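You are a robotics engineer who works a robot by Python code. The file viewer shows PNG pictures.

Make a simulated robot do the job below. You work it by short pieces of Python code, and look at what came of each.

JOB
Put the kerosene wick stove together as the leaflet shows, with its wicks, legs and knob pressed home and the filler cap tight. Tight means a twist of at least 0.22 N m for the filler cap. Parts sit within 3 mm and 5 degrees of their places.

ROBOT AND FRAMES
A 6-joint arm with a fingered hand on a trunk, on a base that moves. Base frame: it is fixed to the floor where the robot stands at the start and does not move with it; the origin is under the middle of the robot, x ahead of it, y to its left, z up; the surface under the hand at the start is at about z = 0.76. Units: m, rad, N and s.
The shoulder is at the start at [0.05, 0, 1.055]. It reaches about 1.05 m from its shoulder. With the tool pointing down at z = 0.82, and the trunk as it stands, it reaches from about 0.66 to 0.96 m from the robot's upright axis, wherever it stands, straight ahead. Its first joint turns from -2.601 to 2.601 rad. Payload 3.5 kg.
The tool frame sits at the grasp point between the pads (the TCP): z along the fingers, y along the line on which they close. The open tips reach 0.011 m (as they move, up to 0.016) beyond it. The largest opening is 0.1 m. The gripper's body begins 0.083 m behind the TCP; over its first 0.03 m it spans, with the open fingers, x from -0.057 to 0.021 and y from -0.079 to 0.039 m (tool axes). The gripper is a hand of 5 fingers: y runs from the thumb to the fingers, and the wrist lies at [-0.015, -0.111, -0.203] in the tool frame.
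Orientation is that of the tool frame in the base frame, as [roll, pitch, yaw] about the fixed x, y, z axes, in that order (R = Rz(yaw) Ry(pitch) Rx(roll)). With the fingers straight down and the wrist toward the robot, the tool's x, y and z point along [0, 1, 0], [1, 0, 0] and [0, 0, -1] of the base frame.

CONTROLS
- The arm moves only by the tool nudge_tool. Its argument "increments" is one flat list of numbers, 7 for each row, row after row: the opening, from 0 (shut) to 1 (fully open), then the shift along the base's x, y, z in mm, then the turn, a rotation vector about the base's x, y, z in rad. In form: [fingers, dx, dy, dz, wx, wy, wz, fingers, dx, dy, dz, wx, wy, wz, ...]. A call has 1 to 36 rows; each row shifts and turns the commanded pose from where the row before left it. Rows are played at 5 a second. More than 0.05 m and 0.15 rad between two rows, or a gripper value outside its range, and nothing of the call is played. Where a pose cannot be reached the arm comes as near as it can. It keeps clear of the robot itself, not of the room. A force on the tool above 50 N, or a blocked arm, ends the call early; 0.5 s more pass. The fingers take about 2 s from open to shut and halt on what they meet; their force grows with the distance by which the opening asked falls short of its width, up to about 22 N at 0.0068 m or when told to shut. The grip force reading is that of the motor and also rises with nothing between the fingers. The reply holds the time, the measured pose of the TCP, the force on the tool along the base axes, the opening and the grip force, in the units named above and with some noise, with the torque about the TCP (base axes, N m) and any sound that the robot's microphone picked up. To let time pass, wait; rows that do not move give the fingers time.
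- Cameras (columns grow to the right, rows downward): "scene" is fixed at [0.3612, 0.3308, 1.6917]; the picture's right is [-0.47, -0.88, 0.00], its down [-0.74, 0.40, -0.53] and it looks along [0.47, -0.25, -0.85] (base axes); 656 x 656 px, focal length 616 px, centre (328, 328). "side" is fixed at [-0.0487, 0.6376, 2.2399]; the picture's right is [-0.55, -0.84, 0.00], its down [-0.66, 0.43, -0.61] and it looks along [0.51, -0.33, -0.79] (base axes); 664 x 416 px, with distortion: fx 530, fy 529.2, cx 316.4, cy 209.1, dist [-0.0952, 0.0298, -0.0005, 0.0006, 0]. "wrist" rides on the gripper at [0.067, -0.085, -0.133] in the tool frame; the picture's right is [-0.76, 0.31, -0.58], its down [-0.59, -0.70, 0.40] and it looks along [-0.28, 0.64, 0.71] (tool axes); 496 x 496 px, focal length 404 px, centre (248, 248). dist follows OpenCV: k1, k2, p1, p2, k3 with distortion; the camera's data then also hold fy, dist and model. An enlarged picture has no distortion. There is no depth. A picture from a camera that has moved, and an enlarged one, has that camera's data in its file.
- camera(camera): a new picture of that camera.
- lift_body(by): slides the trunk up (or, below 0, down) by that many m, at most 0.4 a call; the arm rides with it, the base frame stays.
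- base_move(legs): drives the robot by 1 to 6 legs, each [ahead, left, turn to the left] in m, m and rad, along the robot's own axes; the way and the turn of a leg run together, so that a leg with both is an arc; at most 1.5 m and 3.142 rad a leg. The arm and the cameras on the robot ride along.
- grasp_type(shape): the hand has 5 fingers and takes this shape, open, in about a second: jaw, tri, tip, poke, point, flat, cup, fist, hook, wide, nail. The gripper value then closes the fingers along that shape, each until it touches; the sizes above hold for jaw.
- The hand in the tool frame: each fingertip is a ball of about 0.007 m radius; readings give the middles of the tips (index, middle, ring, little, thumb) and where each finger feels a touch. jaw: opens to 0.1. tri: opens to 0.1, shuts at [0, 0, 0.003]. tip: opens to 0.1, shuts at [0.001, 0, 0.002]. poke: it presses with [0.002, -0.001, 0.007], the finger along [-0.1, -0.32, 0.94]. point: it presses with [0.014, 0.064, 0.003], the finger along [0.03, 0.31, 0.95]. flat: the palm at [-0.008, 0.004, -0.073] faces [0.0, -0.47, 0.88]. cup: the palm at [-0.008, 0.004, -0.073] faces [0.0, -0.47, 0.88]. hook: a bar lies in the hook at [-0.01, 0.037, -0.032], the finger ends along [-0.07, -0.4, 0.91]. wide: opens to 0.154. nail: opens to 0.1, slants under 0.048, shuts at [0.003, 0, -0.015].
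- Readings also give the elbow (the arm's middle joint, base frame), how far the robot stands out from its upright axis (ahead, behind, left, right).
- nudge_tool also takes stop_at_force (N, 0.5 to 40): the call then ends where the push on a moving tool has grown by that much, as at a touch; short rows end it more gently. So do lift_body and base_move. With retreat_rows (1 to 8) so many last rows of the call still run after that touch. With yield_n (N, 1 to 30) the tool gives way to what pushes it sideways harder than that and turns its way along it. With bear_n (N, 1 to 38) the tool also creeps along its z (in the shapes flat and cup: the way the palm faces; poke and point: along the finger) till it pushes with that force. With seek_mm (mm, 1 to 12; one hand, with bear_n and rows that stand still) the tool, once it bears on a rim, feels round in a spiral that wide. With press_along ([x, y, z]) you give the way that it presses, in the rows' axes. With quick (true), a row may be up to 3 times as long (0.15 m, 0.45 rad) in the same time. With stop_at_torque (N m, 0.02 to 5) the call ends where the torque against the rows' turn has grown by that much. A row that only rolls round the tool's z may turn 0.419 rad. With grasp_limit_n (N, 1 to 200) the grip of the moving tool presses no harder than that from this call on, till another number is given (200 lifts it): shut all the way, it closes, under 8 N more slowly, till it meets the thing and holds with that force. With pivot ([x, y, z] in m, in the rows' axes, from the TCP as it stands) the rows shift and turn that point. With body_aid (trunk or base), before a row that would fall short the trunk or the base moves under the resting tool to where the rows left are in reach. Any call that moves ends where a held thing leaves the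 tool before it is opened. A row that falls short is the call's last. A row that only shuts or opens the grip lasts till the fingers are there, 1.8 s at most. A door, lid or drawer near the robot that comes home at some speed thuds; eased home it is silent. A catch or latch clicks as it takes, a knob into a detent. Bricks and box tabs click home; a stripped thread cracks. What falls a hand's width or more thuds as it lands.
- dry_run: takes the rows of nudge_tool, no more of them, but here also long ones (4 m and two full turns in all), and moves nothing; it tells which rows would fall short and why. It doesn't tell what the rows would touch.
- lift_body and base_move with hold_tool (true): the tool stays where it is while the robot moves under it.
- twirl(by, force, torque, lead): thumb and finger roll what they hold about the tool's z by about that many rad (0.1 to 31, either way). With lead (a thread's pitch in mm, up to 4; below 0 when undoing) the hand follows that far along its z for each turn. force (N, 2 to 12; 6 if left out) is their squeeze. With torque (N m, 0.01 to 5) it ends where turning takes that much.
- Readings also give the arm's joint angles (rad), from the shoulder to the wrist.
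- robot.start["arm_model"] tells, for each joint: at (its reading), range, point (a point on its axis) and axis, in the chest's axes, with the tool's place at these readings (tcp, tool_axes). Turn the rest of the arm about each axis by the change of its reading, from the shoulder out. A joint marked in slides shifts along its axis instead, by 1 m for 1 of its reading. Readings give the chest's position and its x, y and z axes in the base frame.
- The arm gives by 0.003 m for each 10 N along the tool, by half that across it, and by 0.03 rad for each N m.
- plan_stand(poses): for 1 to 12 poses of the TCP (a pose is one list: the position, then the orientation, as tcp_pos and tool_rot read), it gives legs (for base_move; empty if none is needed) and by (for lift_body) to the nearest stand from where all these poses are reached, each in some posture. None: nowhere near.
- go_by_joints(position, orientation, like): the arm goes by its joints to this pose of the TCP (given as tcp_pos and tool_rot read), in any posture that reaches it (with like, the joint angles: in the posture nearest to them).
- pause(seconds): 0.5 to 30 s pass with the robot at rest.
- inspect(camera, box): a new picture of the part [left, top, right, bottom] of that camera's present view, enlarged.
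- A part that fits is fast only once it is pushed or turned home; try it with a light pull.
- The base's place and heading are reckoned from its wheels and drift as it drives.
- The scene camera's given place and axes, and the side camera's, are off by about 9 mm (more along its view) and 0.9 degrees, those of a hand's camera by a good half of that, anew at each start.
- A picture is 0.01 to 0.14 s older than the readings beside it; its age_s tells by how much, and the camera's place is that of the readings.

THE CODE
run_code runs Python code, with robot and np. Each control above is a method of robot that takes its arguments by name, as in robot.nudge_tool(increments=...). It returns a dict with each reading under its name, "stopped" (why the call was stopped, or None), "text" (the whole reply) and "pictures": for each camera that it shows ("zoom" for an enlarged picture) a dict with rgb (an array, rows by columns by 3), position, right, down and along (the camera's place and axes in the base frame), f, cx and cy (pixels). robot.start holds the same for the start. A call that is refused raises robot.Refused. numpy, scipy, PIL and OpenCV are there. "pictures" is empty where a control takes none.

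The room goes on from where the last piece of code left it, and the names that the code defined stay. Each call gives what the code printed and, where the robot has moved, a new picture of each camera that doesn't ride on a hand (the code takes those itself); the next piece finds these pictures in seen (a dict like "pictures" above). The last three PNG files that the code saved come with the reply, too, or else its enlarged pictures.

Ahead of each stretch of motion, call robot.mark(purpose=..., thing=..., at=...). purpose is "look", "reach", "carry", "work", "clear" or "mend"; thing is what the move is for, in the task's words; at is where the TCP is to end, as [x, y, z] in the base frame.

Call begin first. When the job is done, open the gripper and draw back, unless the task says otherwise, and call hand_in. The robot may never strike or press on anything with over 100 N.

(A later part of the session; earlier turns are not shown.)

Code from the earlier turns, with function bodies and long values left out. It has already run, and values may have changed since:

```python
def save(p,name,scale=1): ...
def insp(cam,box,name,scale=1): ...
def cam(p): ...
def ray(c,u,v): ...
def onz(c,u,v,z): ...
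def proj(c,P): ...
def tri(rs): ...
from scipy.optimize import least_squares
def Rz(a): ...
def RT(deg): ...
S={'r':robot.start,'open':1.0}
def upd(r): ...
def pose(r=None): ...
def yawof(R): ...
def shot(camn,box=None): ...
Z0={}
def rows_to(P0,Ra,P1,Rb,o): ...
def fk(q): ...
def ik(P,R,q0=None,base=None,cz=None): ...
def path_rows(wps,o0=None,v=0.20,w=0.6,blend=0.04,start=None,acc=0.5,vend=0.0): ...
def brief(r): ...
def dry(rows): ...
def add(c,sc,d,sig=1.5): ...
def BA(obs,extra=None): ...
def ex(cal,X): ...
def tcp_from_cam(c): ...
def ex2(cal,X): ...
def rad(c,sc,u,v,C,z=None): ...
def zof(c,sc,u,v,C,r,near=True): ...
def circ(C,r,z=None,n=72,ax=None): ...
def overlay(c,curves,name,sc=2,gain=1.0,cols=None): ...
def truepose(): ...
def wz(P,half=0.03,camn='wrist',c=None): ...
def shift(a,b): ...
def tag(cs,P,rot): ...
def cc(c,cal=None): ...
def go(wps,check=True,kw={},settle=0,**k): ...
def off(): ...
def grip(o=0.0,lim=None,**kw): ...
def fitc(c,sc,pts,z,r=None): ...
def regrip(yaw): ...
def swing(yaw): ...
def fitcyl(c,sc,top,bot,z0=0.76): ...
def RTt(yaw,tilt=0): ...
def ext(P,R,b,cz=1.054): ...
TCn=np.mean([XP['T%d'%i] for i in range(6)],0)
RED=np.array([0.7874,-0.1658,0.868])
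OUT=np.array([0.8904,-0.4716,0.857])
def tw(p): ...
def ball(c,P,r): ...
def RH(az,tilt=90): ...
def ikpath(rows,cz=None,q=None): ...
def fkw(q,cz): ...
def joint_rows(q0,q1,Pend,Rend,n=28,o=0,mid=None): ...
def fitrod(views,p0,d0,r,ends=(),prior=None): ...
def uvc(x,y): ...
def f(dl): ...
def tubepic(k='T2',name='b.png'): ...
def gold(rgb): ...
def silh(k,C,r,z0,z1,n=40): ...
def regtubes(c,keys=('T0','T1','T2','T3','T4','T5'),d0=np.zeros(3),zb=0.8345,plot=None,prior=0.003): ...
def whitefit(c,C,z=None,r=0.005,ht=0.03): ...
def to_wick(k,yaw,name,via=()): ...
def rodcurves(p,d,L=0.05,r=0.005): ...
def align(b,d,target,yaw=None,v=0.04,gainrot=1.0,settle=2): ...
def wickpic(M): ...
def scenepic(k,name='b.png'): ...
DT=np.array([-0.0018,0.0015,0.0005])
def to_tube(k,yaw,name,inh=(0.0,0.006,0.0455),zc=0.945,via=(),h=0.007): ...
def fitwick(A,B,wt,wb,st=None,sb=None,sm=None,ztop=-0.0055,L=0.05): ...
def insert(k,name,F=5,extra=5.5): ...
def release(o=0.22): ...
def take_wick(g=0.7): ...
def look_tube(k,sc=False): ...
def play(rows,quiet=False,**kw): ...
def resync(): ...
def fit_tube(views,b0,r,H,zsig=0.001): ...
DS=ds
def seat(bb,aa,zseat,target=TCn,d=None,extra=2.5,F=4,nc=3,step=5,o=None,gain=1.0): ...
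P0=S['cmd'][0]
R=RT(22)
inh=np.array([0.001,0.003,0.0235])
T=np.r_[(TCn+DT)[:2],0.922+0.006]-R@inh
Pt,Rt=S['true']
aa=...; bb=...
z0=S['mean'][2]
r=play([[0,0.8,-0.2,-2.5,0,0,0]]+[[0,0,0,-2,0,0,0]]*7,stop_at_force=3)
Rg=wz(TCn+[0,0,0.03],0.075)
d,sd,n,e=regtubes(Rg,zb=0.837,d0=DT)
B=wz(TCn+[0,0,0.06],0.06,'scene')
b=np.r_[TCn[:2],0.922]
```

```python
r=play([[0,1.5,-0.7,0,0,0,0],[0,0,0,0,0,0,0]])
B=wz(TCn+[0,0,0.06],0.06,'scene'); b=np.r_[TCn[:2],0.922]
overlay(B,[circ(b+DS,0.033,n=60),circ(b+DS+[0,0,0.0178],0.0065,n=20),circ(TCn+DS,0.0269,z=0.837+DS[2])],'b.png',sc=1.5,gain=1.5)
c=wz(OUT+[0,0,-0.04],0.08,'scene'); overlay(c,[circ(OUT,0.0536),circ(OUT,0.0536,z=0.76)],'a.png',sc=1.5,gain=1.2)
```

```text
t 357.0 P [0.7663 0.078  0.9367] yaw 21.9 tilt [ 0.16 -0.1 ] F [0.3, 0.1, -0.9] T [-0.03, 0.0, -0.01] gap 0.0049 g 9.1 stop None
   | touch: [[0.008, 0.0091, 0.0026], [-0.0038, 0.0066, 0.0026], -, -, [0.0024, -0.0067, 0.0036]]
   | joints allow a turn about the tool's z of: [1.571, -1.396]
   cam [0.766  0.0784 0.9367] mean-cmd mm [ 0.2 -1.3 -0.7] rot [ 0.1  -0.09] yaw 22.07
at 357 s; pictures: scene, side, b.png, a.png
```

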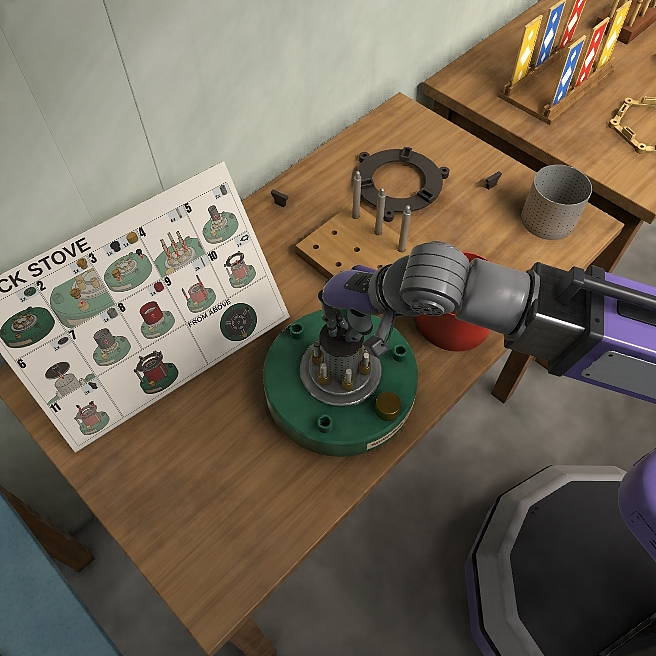

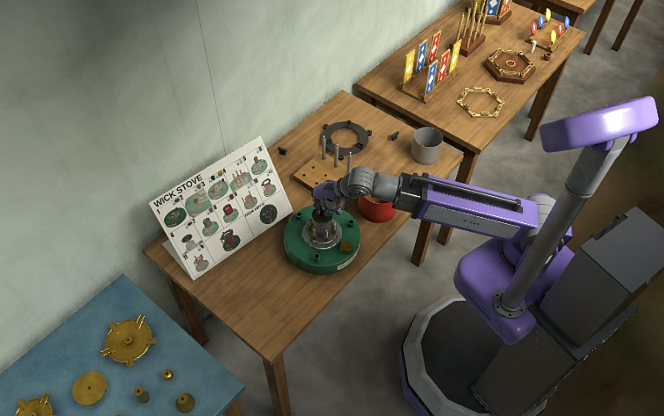

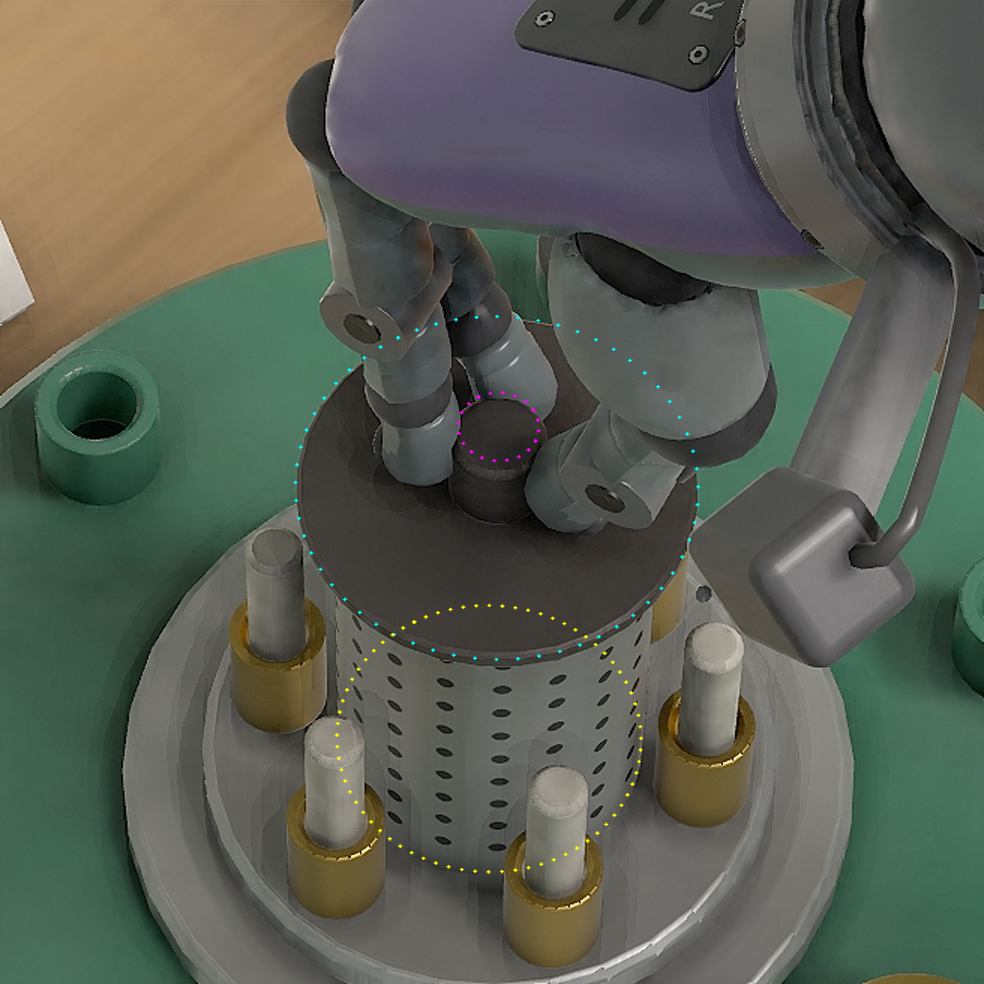

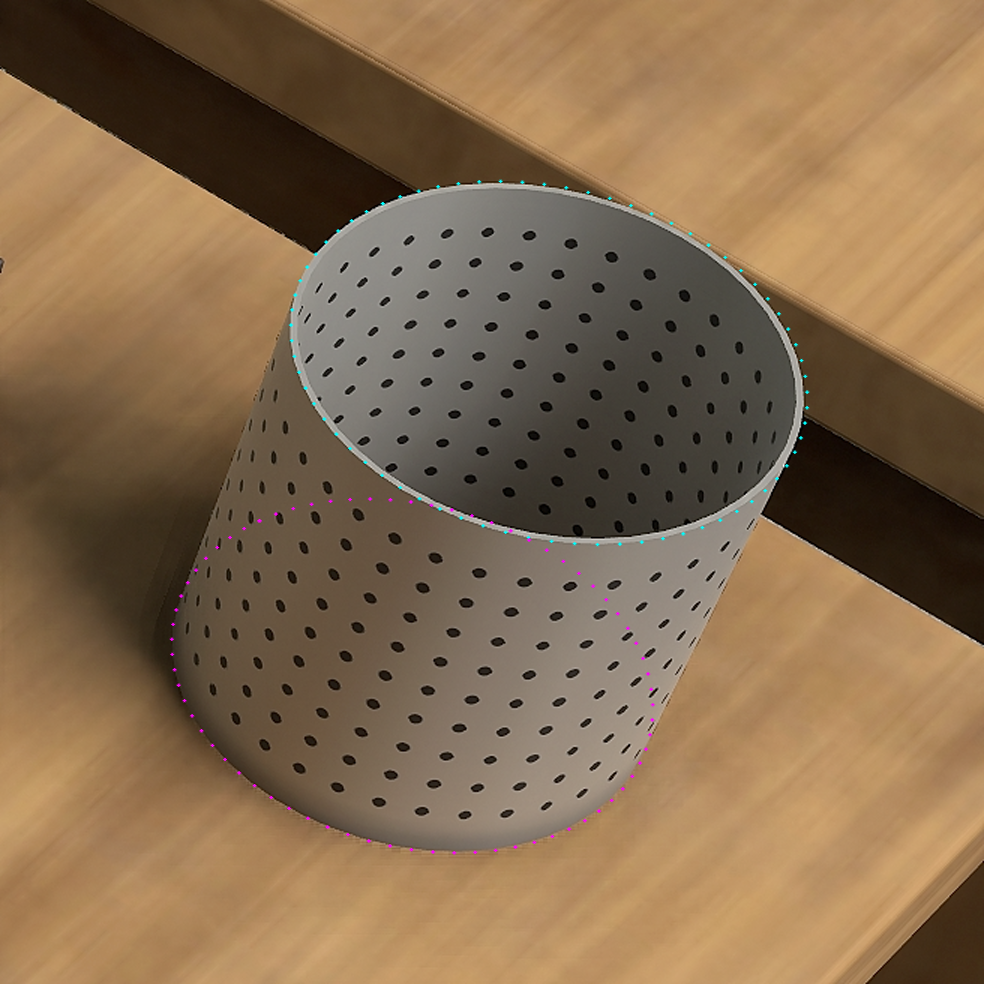

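```python
robot.mark(purpose='clear',thing='flame disc',at=[0.766,0.079,0.98])
release(0.25)
P0=S['cmd'][0]; R=RT(-5); mv=np.array([-0.116,0.028,0]); T=OUT+[0,0,-0.012]-R@np.array([-0.006,0,0])
robot.mark(purpose='reach',thing='outer sleeve',at=[float(x) for x in T])
H=np.r_[T[:2],0.895]-mv
r=go([(np.r_[P0[:2],0.985],None,0.3),((0.93,-0.18,0.99),10,0.7),(H,R,1.0)],v=0.25,blend=0.06)
r=upd(robot.grasp_type(shape='wide')); print(r['fingertips'],r['finger_gap']); S['open']=1.0
r=upd(robot.base_move(legs=[[float(mv[0]),float(mv[1]),0.0]])); print(r['text']); resync()
A=wz(OUT+[0,0,-0.03],0.1); overlay(A,[circ(OUT,0.0536),circ(OUT,0.0536,z=.76)],'a.png',sc=2,gain=1.2)
```

```text
t 363.2 P [ 1.0076 -0.4929  0.8938] yaw -5.2 tilt [0.19 0.19] F [0.3, -0.3, -1.0] T [-0.02, -0.03, 0.0] gap 0.1001 g 0.1 stop None
   | joints allow a turn about the tool's z of: [2.094, -1.047]
   cam [ 1.0064 -0.4937  0.8943] mean-cmd mm [ 0.1  0.3 -0.9] rot [0.13 0.29] yaw -5.28
[[0.0064, 0.0824, -0.0199], [-0.0105, 0.0827, -0.0163], [-0.0295, 0.0762, -0.0155], [-0.0486, 0.0685, -0.0329], [0.0002, -0.0842, -0.0125]] 0.1532
clock: 365.6
tcp_pos: [0.8939, -0.4663, 0.8945]
tool_rot: [-3.138, -0.003, 1.478]
ft_force: [-0.3, 0.4, 0.8]
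wrist_torque: [-0.03, 0.03, -0.03]
finger_gap: 0.1535
grasp_force: 0.0
shape: wide
fingertips: [[0.0064, 0.0824, -0.0199], [-0.0109, 0.0835, -0.0165], [-0.0266, 0.085, -0.0201], [-0.0469, 0.0763, -0.0413], [-0.0004, -0.0849, -0.014]]
joint angles: [0.255, 1.646, 0.0, 0.119, 0.117, -1.014, -0.192]
elbow: [0.6887, -0.4446, 1.0886]
trunk travel left (down, up): [-0.548, 0.162]
robot x, y, heading: [0.1481, -0.3191, -0.001]
stands out: [0.833, 0.332, 0.31, 0.31]
chest position: [0.1548, -0.3195, 1.0528]
chest axes: [[1.0, -0.0006, -0.0007], [0.0006, 1.0, -0.0003], [0.0007, 0.0003, 1.0]]
at 366 s; pictures: scene, side, a.png
```

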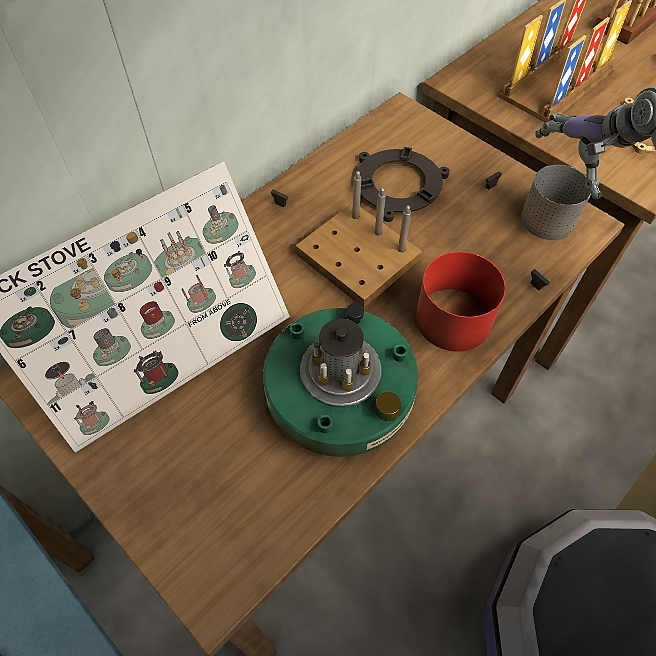

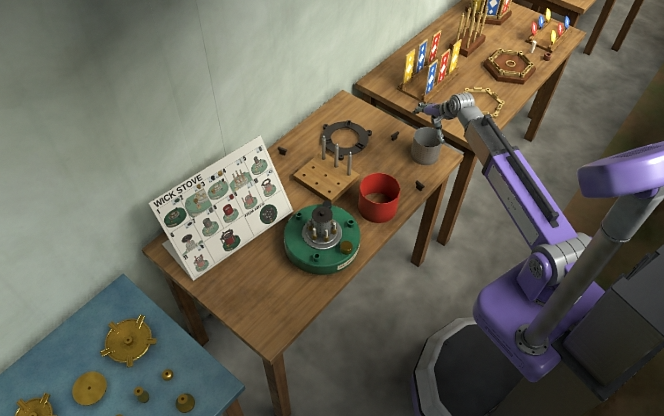

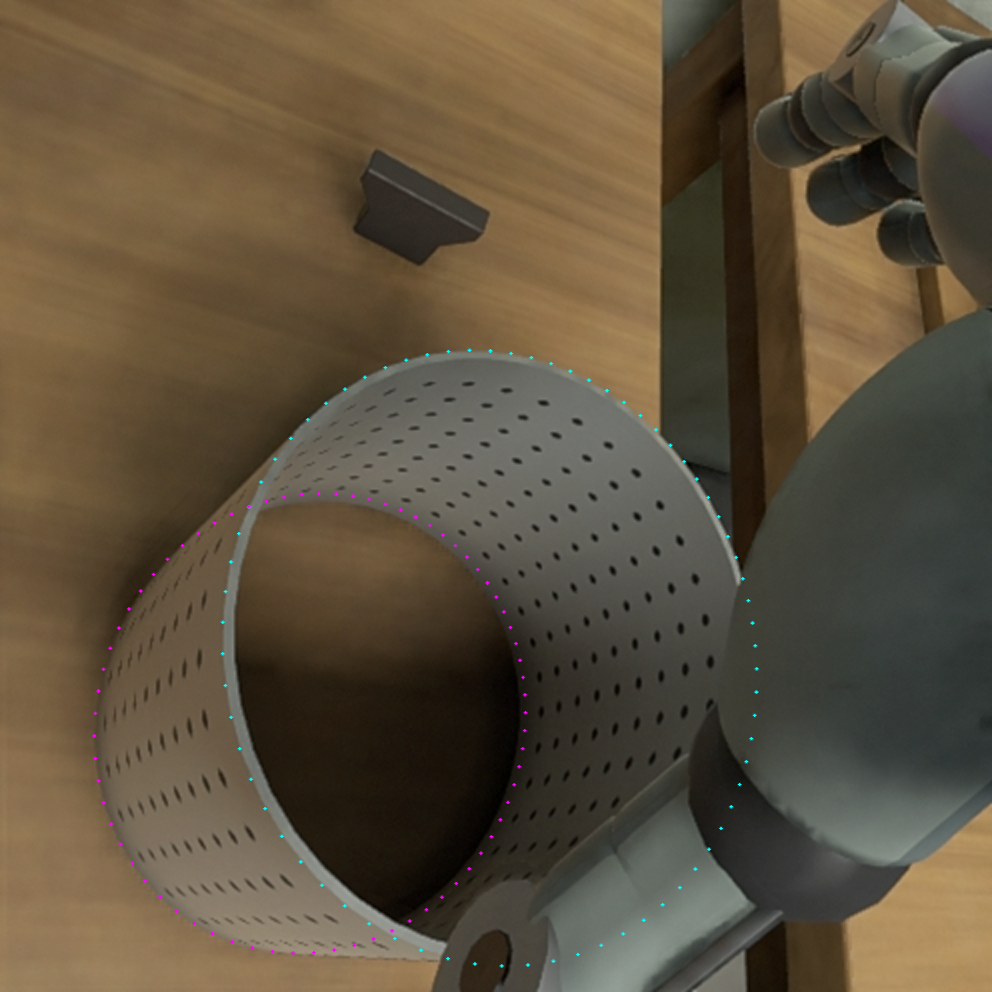

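```python
Z0['s2w']=wz(np.array([1.03,-0.42,0.775]),0.035)
Z0['disc_on']=B=wz(TCn+[0,0,0.06],0.06,'scene'); b=np.r_[TCn[:2],0.922]
overlay(B,[circ(b+DS,0.033,n=60),circ(b+DS+[0,0,0.0178],0.0065,n=20),circ(TCn+DS,0.0269,z=0.837+DS[2]),circ(TCn+DS,0.052,z=0.828+DS[2]),circ(TCn+DS,0.066,z=0.820+DS[2])],'b.png',sc=1.5,gain=1.4)
c=shot('scene',[505,85,656,236]); overlay(c,[],'a.png',sc=1.5,gain=1.3)
for k_,P in (('s1',[1.19,-0.015,0.775]),('s2',[1.03,-0.42,0.775]),('s3',[0.777,-0.34,0.775]),('ring',[1.124,-0.255,0.77])):
    Z0[k_+'n']=wz(np.array(P),0.13 if k_=='ring' else 0.04,'scene'); Z0[k_+'d']=wz(np.array(P),0.13 if k_=='ring' else 0.04,'side')
c=wz(RED+[0,0,-0.04],0.1,'scene'); overlay(c,[circ(RED,0.0676),circ(RED,0.0676,z=0.76)],'c.png',sc=1.5,gain=1.2)
```

```text
at 366 s; pictures: b.png, a.png, c.png
```

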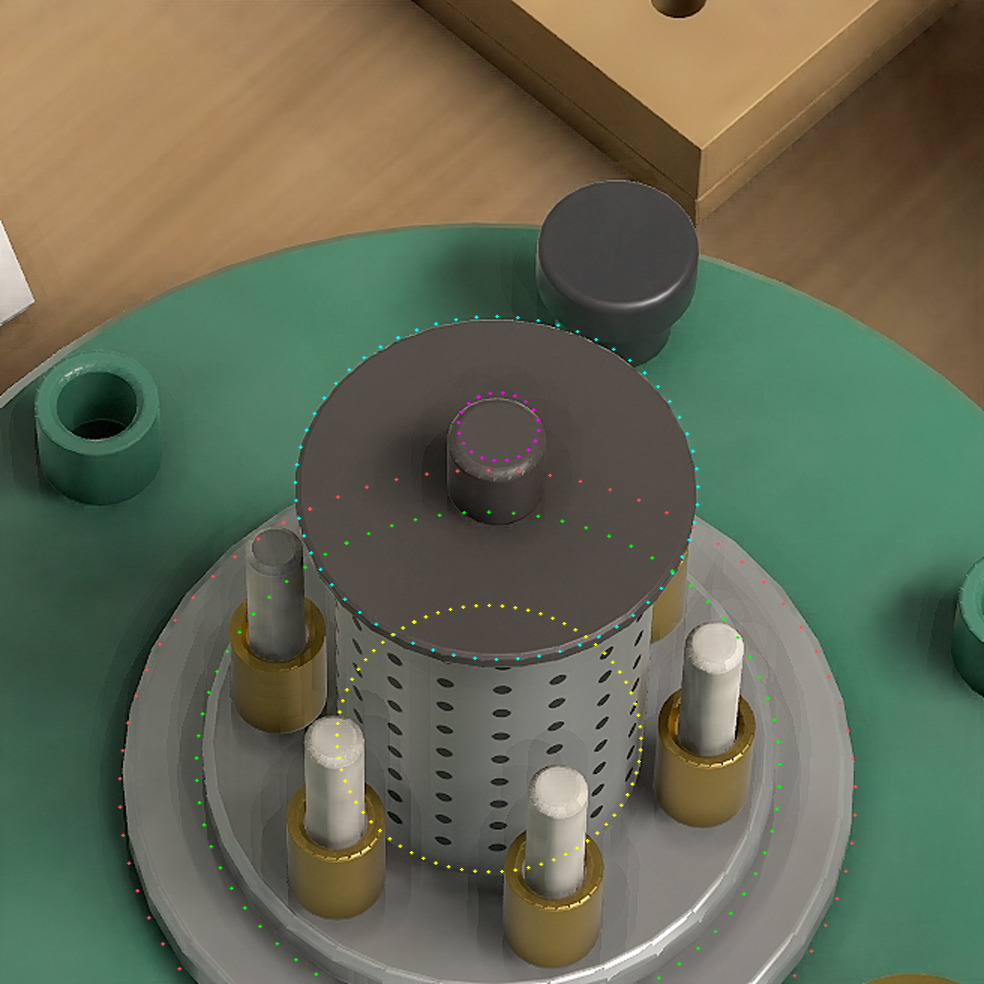

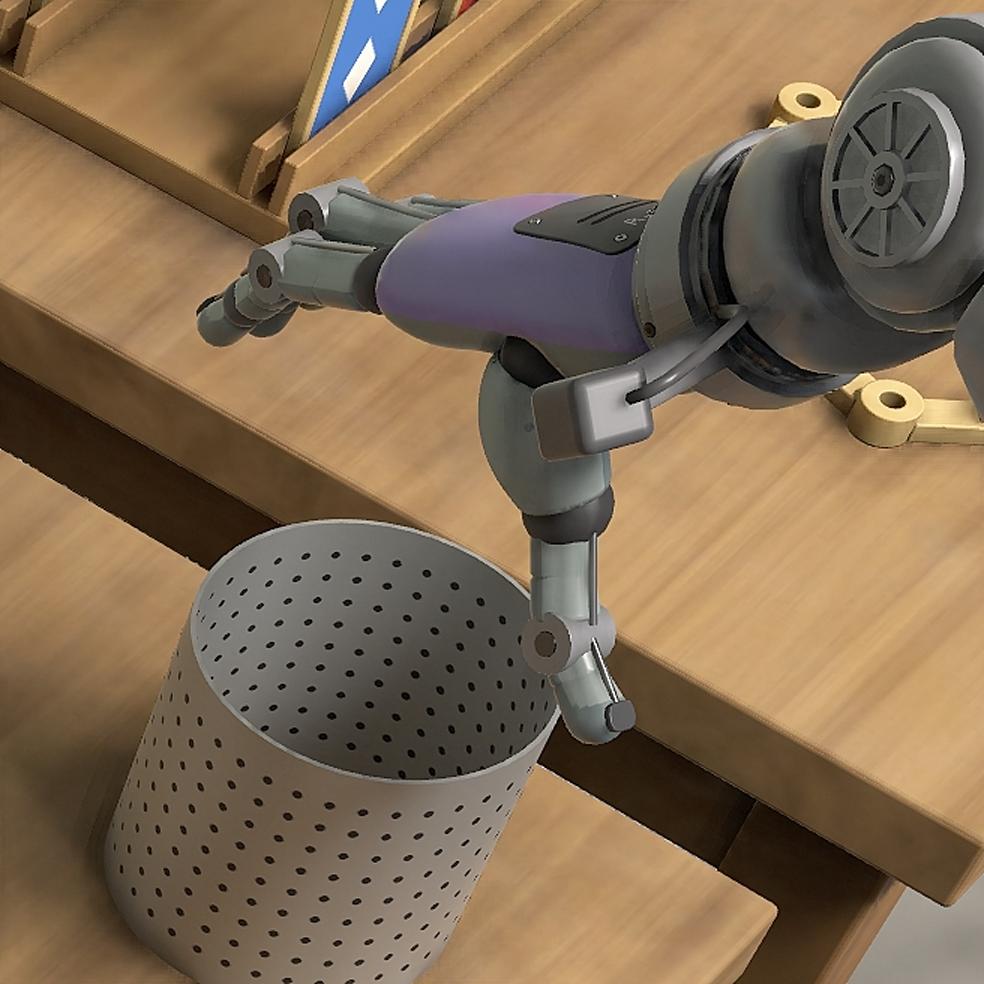

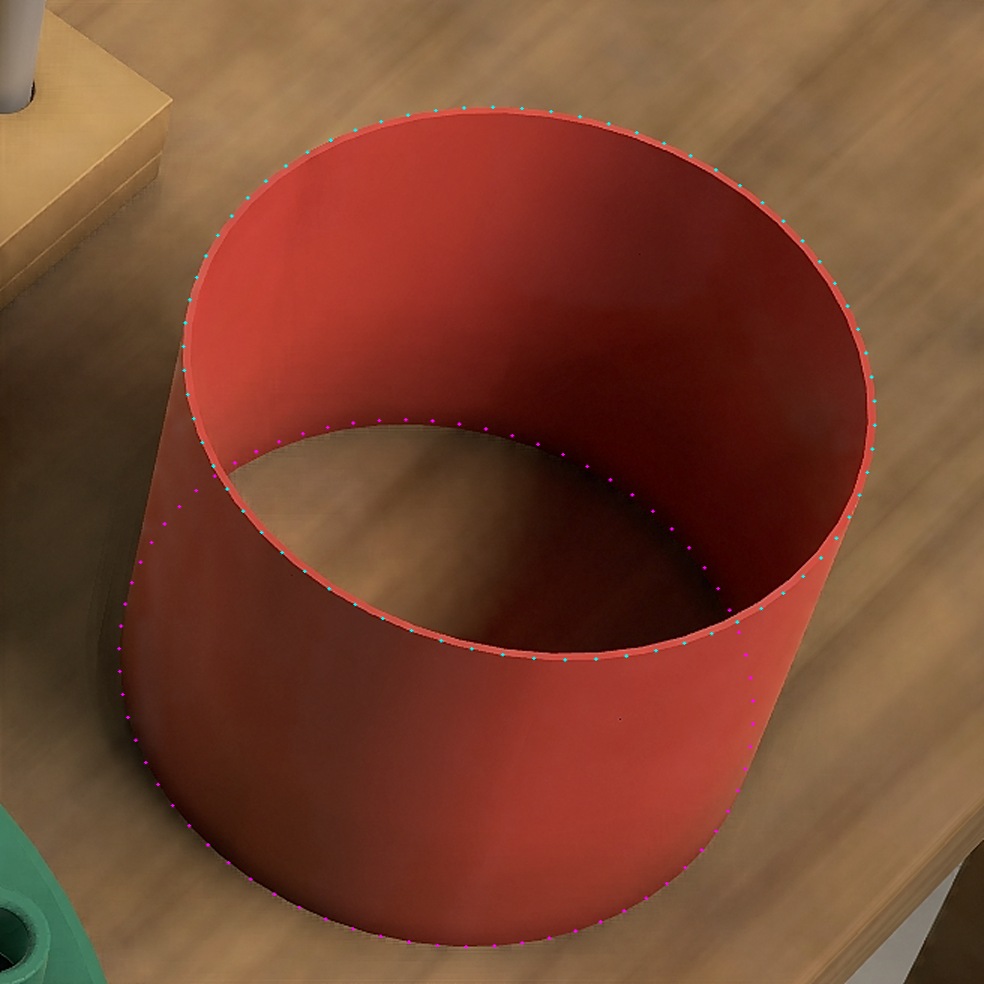

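```python
Hs=shot('scene',[505,85,656,236]); Hw=shot('wrist'); overlay(Hw,[],'a.png',sc=2,gain=1.4)
Pt,Rt=S['true']
def ontool(c,sc,u,v,x):
    o,w_=ray(cc(c),u/sc,v/sc); o=Rt.T@(o-Pt); w_=Rt.T@w_; return o+w_*(x-o[0])/w_[0]
for n,u,v,x in (('thumb IP',545,643,0.011),('thumb MCP',568,515,0),('thumb tip',594,712,0),('idx PIP',266,274,0.016),('idx DIP',237,300,0.006),('idx tip',220,322,0.006),('idx MCP',385,285,0.006)):
    print(n,ontool(Hs,1.5,u,v,x))
print('IP wrist',ontool(A,2,490,958,0.011),'PIP',ontool(A,2,860,40,0.016))
```

```text
thumb IP [ 0.011  -0.0675 -0.0288]
thumb MCP [ 0.     -0.0485 -0.0535]
thumb tip [ 0.     -0.0831 -0.0132]
idx PIP [ 0.016   0.0648 -0.0524]
idx DIP [ 0.006  0.081 -0.028]
idx tip [ 0.006   0.0843 -0.0177]
idx MCP [ 0.006   0.0326 -0.0694]
IP wrist [ 0.011  -0.0657 -0.0316] PIP [ 0.016   0.0671 -0.0511]
at 366 s; pictures: a.png
```

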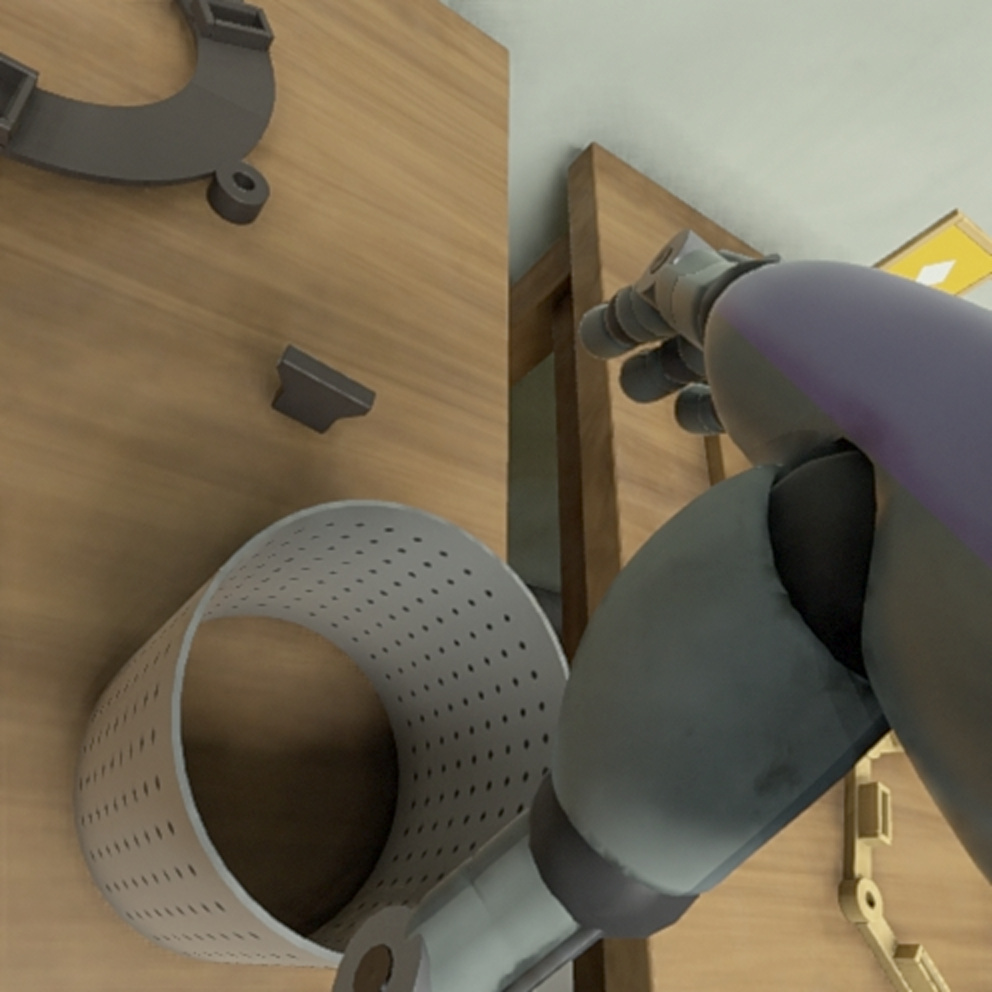

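```python
print('wide IP',ontool(Hw,2,370,968,0.011),'tip',[0,-0.0849,-0.014],'PIP',ontool(Hw,2,660,258,0.016))
print('tri .0775 IP',ontool(Hw,2,382,875,0.011),'tip',[0,-0.0459,0.0031],'PIP',ontool(Hw,2,564,390,0.019))
```

```text
wide IP [ 0.011  -0.0659 -0.0302] tip [0, -0.0849, -0.014] PIP [ 0.016   0.0689 -0.0506]
tri .0775 IP [ 0.011  -0.0544 -0.0237] tip [0, -0.0459, 0.0031] PIP [ 0.019   0.0324 -0.0372]
at 366 s; pictures: none, as the robot has not moved
```

```python
x,e=fitcyl(A,2,[(480,352),(223,640),(300,432),(660,435),(738,570),(270,812),(360,915),(600,388)],[(94,735),(130,860),(225,940),(110,640)]); print(x,e)
C=np.r_[x[:2],0.857]; Pt,Rt=S['true']; print('in tool',Rt.T@(C-Pt))
T=C+[0,0,-0.013]-R@np.array([-0.006,-0.001,0]); dl=T-Pt; print(dl*1000)
r=go([(S['cmd'][0]+dl,R,0.86)],v=0.1); print(r['fingertips'])
r=play([[0.55,0,0,0,0,0,0]]*4,grasp_limit_n=12); print(r['fingertips'])
Pt,Rt=S['true']; print('in tool',Rt.T@(C-Pt))
A=wz(C+[0,0,-0.03],0.1); overlay(A,[circ(C,x[2]),circ(C,x[2],z=.76)],'a.png',sc=2,gain=1.2)
c=wz(OUT+[0,0,-0.02],0.1,'scene'); overlay(c,[circ(OUT,0.0536),circ(OUT,0.0536,z=0.76)],'b.png',sc=1.5,gain=1.2)
```

```text
[ 0.8897 -0.4707  0.0527  0.8587] 0.0005723708365432401
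in tool [-0.0065 -0.0042  0.037 ]
[ -3.4191  -0.1615 -50.0216]
t 366.8 P [ 0.8913 -0.4664  0.8456] yaw -5.3 tilt [0.19 0.19] F [0.9, 0.6, 0.0] T [0.0, 0.04, 0.0] gap 0.1355 g 5.1 stop None
   | joints allow a turn about the tool's z of: [2.269, -2.094]
   cam [ 0.8919 -0.466   0.8444] mean-cmd mm [ 0.8 -0.5  0.7] rot [0.11 0.22] yaw -5.34
[[0.0058, 0.0718, -0.0109], [-0.0106, 0.0744, -0.0082], [-0.0267, 0.0745, -0.0104], [-0.0441, 0.0676, -0.0327], [-0.0003, -0.0744, -0.0045]]
t 369.1 P [ 0.8907 -0.4664  0.8463] yaw -5.3 tilt [0.25 0.18] F [-0.5, -0.4, 3.5] T [0.07, 0.1, -0.01] gap 0.1011 g 12.2 stop None
   | mean force: [-0.19, 0.02, 1.03]
   | touch: [[0.0063, 0.0462, -0.0112], [-0.0096, 0.048, 0.0045], [-0.025, 0.0458, -0.0073], -, [0.0001, -0.0583, -0.005]]
   | joints allow a turn about the tool's z of: [2.269, -2.094]
   cam [ 0.8912 -0.4653  0.8458] mean-cmd mm [-0.1 -0.1  1.6] rot [0.18 0.23] yaw -5.23
[[0.0076, 0.0557, 0.0], [-0.011, 0.0543, 0.0032], [-0.0267, 0.0523, -0.0004], [-0.0434, 0.0472, -0.0174], [0.0014, -0.0629, 0.0005]]
in tool [-0.0054 -0.0011 -0.0113]
at 369 s; pictures: scene, side, a.png, b.png
```

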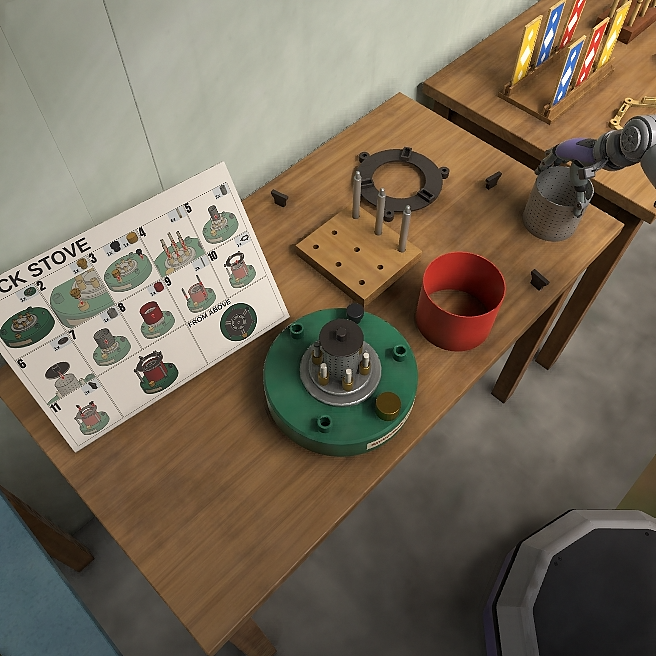

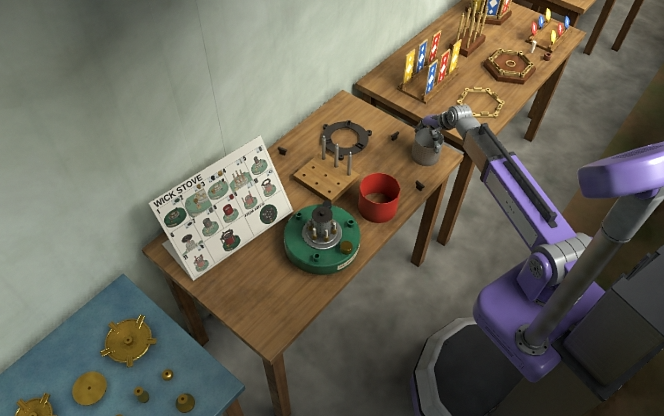

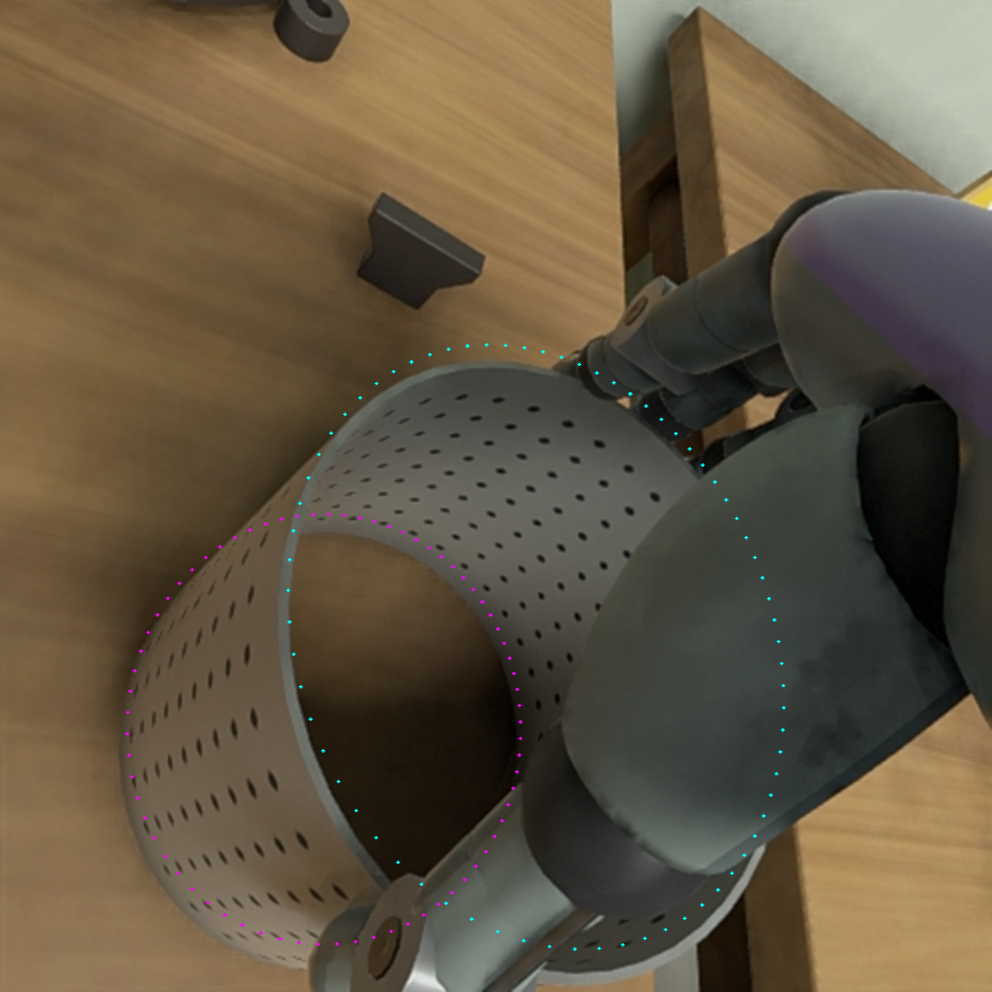

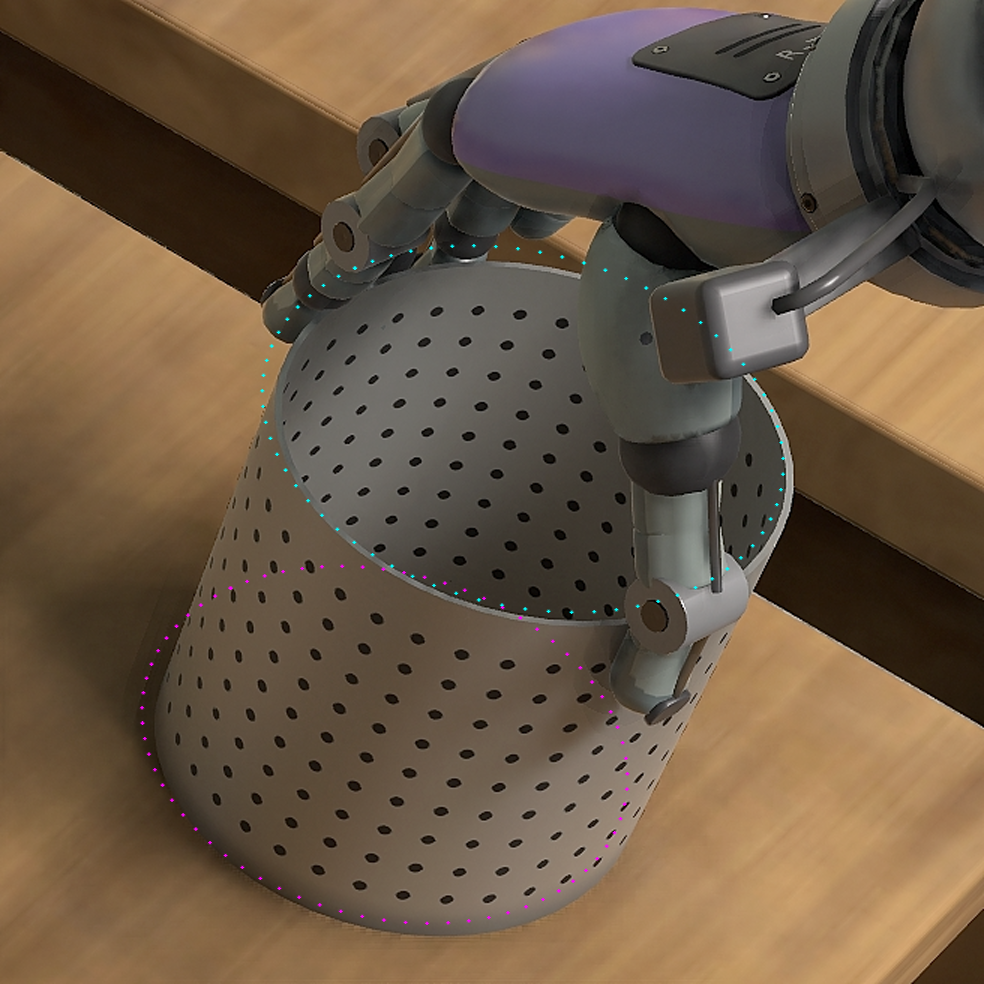

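```python
P0=S['cmd'][0]; R=RT(10); inh=np.array([-0.0055,-0.005,0.086]); T=np.r_[(TCn+DT)[:2],0.888]-R@inh
robot.mark(purpose='carry',thing='outer sleeve',at=[float(T[0]),float(T[1]),0.914])
r=go([(P0+[0,0,0.06],None,None),((0.865,-0.33,1.02),None,None),(np.r_[T[:2]+[0.012,-0.06],1.065],R,None),(np.r_[T[:2],1.05],R,None),(T,R,None)],v=0.18,blend=0.04,settle=2); print(r['fingertips'])
Rg=wz(TCn+[0,0,0.02],0.1); d,sd,n,e=regtubes(Rg,zb=0.837,d0=DT); print('reg',d,sd,n,e); S['d']=d
Pt,Rt=S['true']; b=Pt+Rt@inh; RO=0.0531
overlay(Rg,[circ(b,RO),circ(b+[0,0,0.097],RO),circ(TCn+d,0.0655,z=0.820+d[2]),circ(TCn+d,0.051,z=0.828+d[2])],'a.png',sc=2,gain=1.3)
B=wz(TCn+[0,0,0.05],0.095,'scene'); overlay(B,[circ(b-d+DS,RO),circ(b-d+DS+[0,0,0.097],RO),circ(TCn+DS,0.0655,z=0.820+DS[2]),circ(TCn+DS,0.051,z=0.828+DS[2])],'b.png',sc=1.5,gain=1.3)
```

```text
t 374.8 P [0.7718 0.0894 0.9732] yaw 9.7 tilt [-0.18 -0.3 ] F [0.8, 0.3, -1.3] T [0.02, -0.03, 0.02] gap 0.1022 g 12.0 stop None
   | mean force: [-0.13, -0.08, -1.29]
   | touch: [[0.0062, 0.0472, -0.0095], [-0.0095, 0.0474, 0.0029], [-0.0247, 0.0456, -0.0079], -, [0.0004, -0.0591, -0.0021]]
   | joints allow a turn about the tool's z of: [1.396, -1.396]
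   cam [0.7717 0.0884 0.9721] mean-cmd mm [ 0.8  0.3 -1.4] rot [-0.27 -0.2 ] yaw 9.67
[[0.006, 0.0541, 0.0006], [-0.0108, 0.0528, 0.0039], [-0.0271, 0.0506, 0.0009], [-0.0434, 0.0472, -0.0174], [0.0, -0.0635, 0.0006]]
reg [-0.0003  0.0001  0.0002] [0.0006 0.0003 0.0025] 15 0.33085220953601746
at 375 s; pictures: scene, side, a.png, b.png
```

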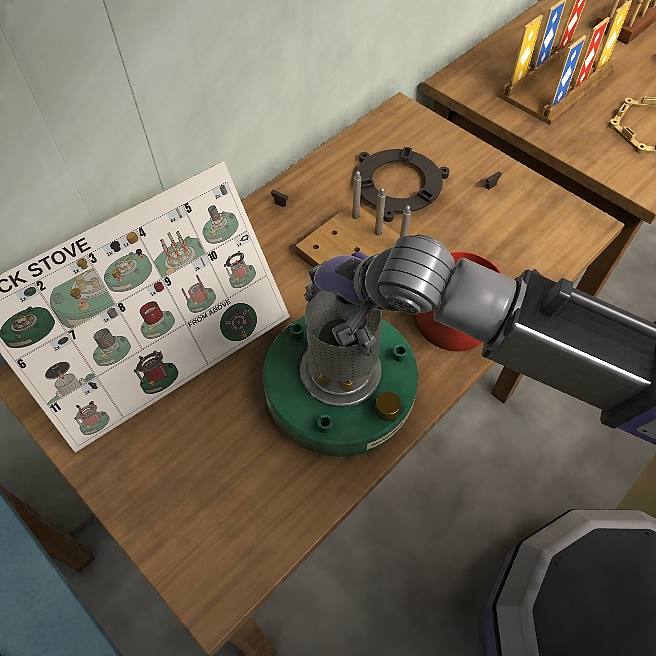

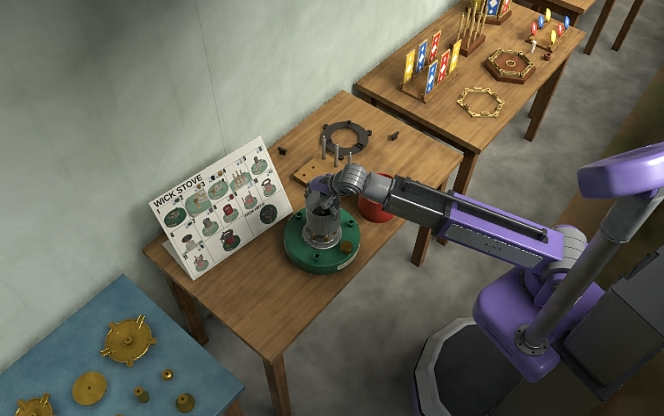

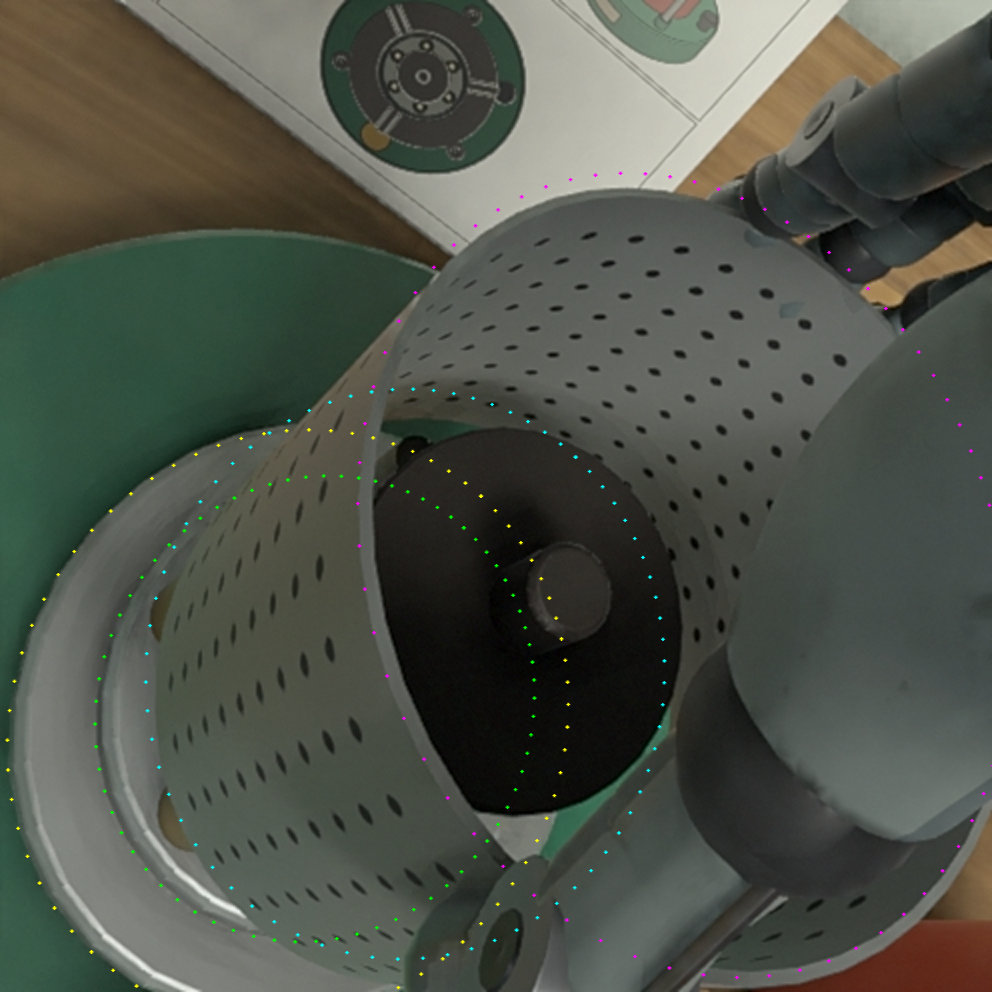

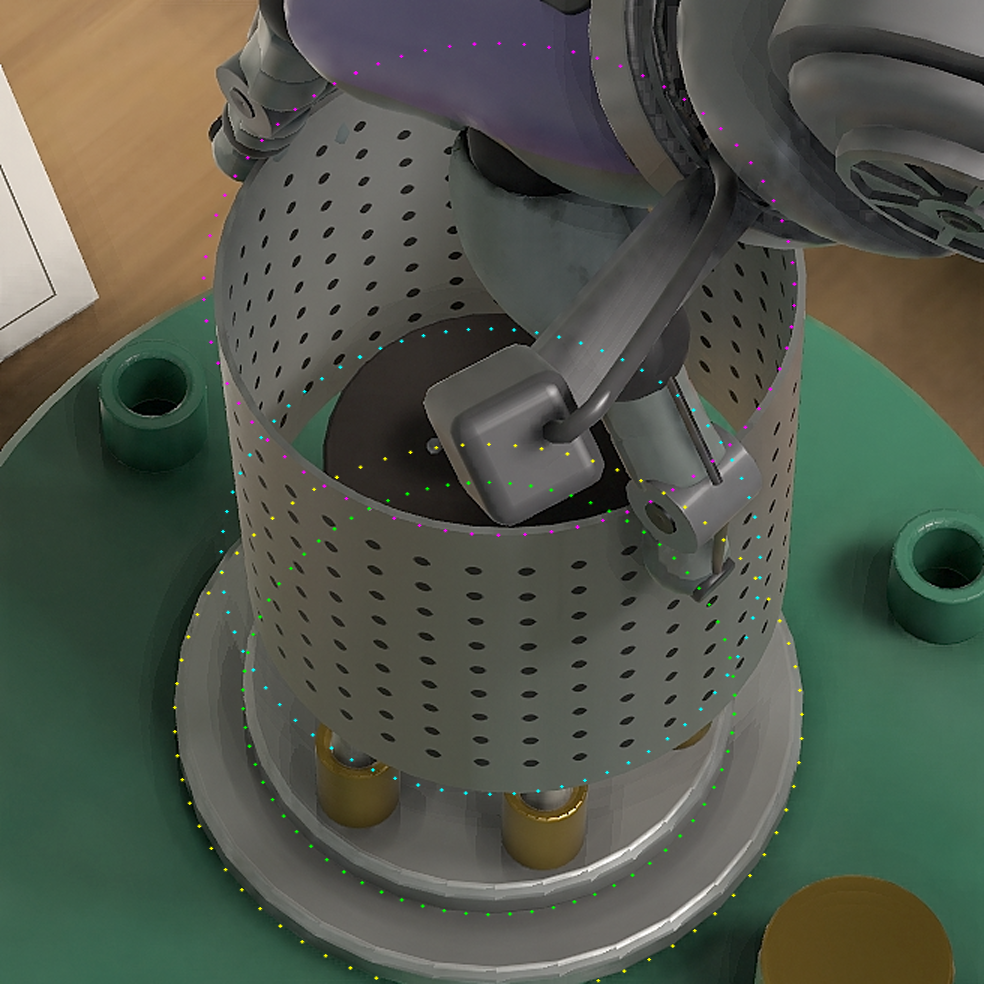

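```python
def regpts(c,sc,circs,pts=(),d0=None,prior=(0.002,0.002,0.001)):
    k=cc(c); d0=DT if d0 is None else d0
    def f(d):
        res=[]
        for C,r,z,pp in circs:
            for u,v in pp: res.append((np.linalg.norm((onz(k,u/sc,v/sc,z+d[2])-d)[:2]-C[:2])-r)/0.0004)
        for X,(u,v) in pts: res+=list(((onz(k,u/sc,v/sc,X[2]+d[2])-d)-X)[:2]/0.0005)
        return np.r_[res,(d-d0)/prior]
    s=least_squares(f,d0,x_scale=1e-3); print('reg',s.x,'rms',np.sqrt(np.mean(s.fun**2)).round(2)); return s.x
# ring sizes from the clear scene picture
cw=Z0['wicks']
for z in (0.820,0.822): print('outer base',fitc(cw,1.5,[(123,600),(853,590),(495,934),(250,855),(750,840),(160,765)],z+DS[2]))
print('step base',fitc(cw,1.5,[(201,580),(777,580),(490,837),(300,775),(690,770)],0.828+DS[2]),TCn+DS)
```

```text
outer base (array([0.769 , 0.0806, 0.819 ]), np.float64(0.06580377136338102), np.float64(0.0008449334382874402))
outer base (array([0.768 , 0.0811, 0.821 ]), np.float64(0.06565273362235893), np.float64(0.0008429940834682043))
step base (array([0.7691, 0.0801, 0.827 ]), np.float64(0.05140008353930938), np.float64(0.0002301412651510154)) [0.7684 0.0807 0.8568]
at 375 s; pictures: none, as the robot has not moved
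```

```python
ZO,ZS=0.8213,0.8293
d=regpts(Rg,2,[(TCn,0.0657,ZO,[(12,740),(45,600),(160,478),(265,429),(60,905)]),(TCn,0.0513,ZS,[(101,720),(115,620),(135,830),(230,925)])],[(np.r_[TCn[:2]+[-0.0007,0.0004],0.9398],(573,589))],d0=np.array([0,0,0.0])); S['d']=d
bb,aa=fit_tube([(Rg,2,d,[(620,188),(360,500),(440,272),(385,670),(470,830),(760,988),(900,932),(860,290)],[(156,720),(170,600),(200,850),(300,950),(380,982)]),
 (B,1.5,DS,[(215,280),(805,285),(520,535),(300,470),(620,520),(245,178)],[(515,793),(400,768),(300,700),(650,760),(750,670)])],np.r_[TCn[:2],S['mean'][2]-0.086],RO,0.097)
overlay(Rg,[circ(bb+d,RO,ax=aa),circ(bb+d+aa*0.097,RO,ax=aa),circ(TCn+d,0.0657,z=ZO+d[2]),circ(TCn+d,0.0513,z=ZS+d[2])],'a.png',sc=2,gain=1.3)
overlay(B,[circ(bb+DS,RO,ax=aa),circ(bb+DS+aa*0.097,RO,ax=aa),circ(TCn+DS,0.0657,z=ZO+DS[2]),circ(TCn+DS,0.0513,z=ZS+DS[2])],'b.png',sc=1.5,gain=1.3)
```

```text
reg [ 0.0012 -0.0001 -0.0019] rms 1.59
bottom [0.7657 0.0777 0.8874] off centre mm [-3.0456 -3.1176] lean of top deg [0.53 1.75] rms 0.78 sd [0.0003 0.0004 0.0004 0.0031 0.0045]
at 375 s; pictures: a.png, b.png
```

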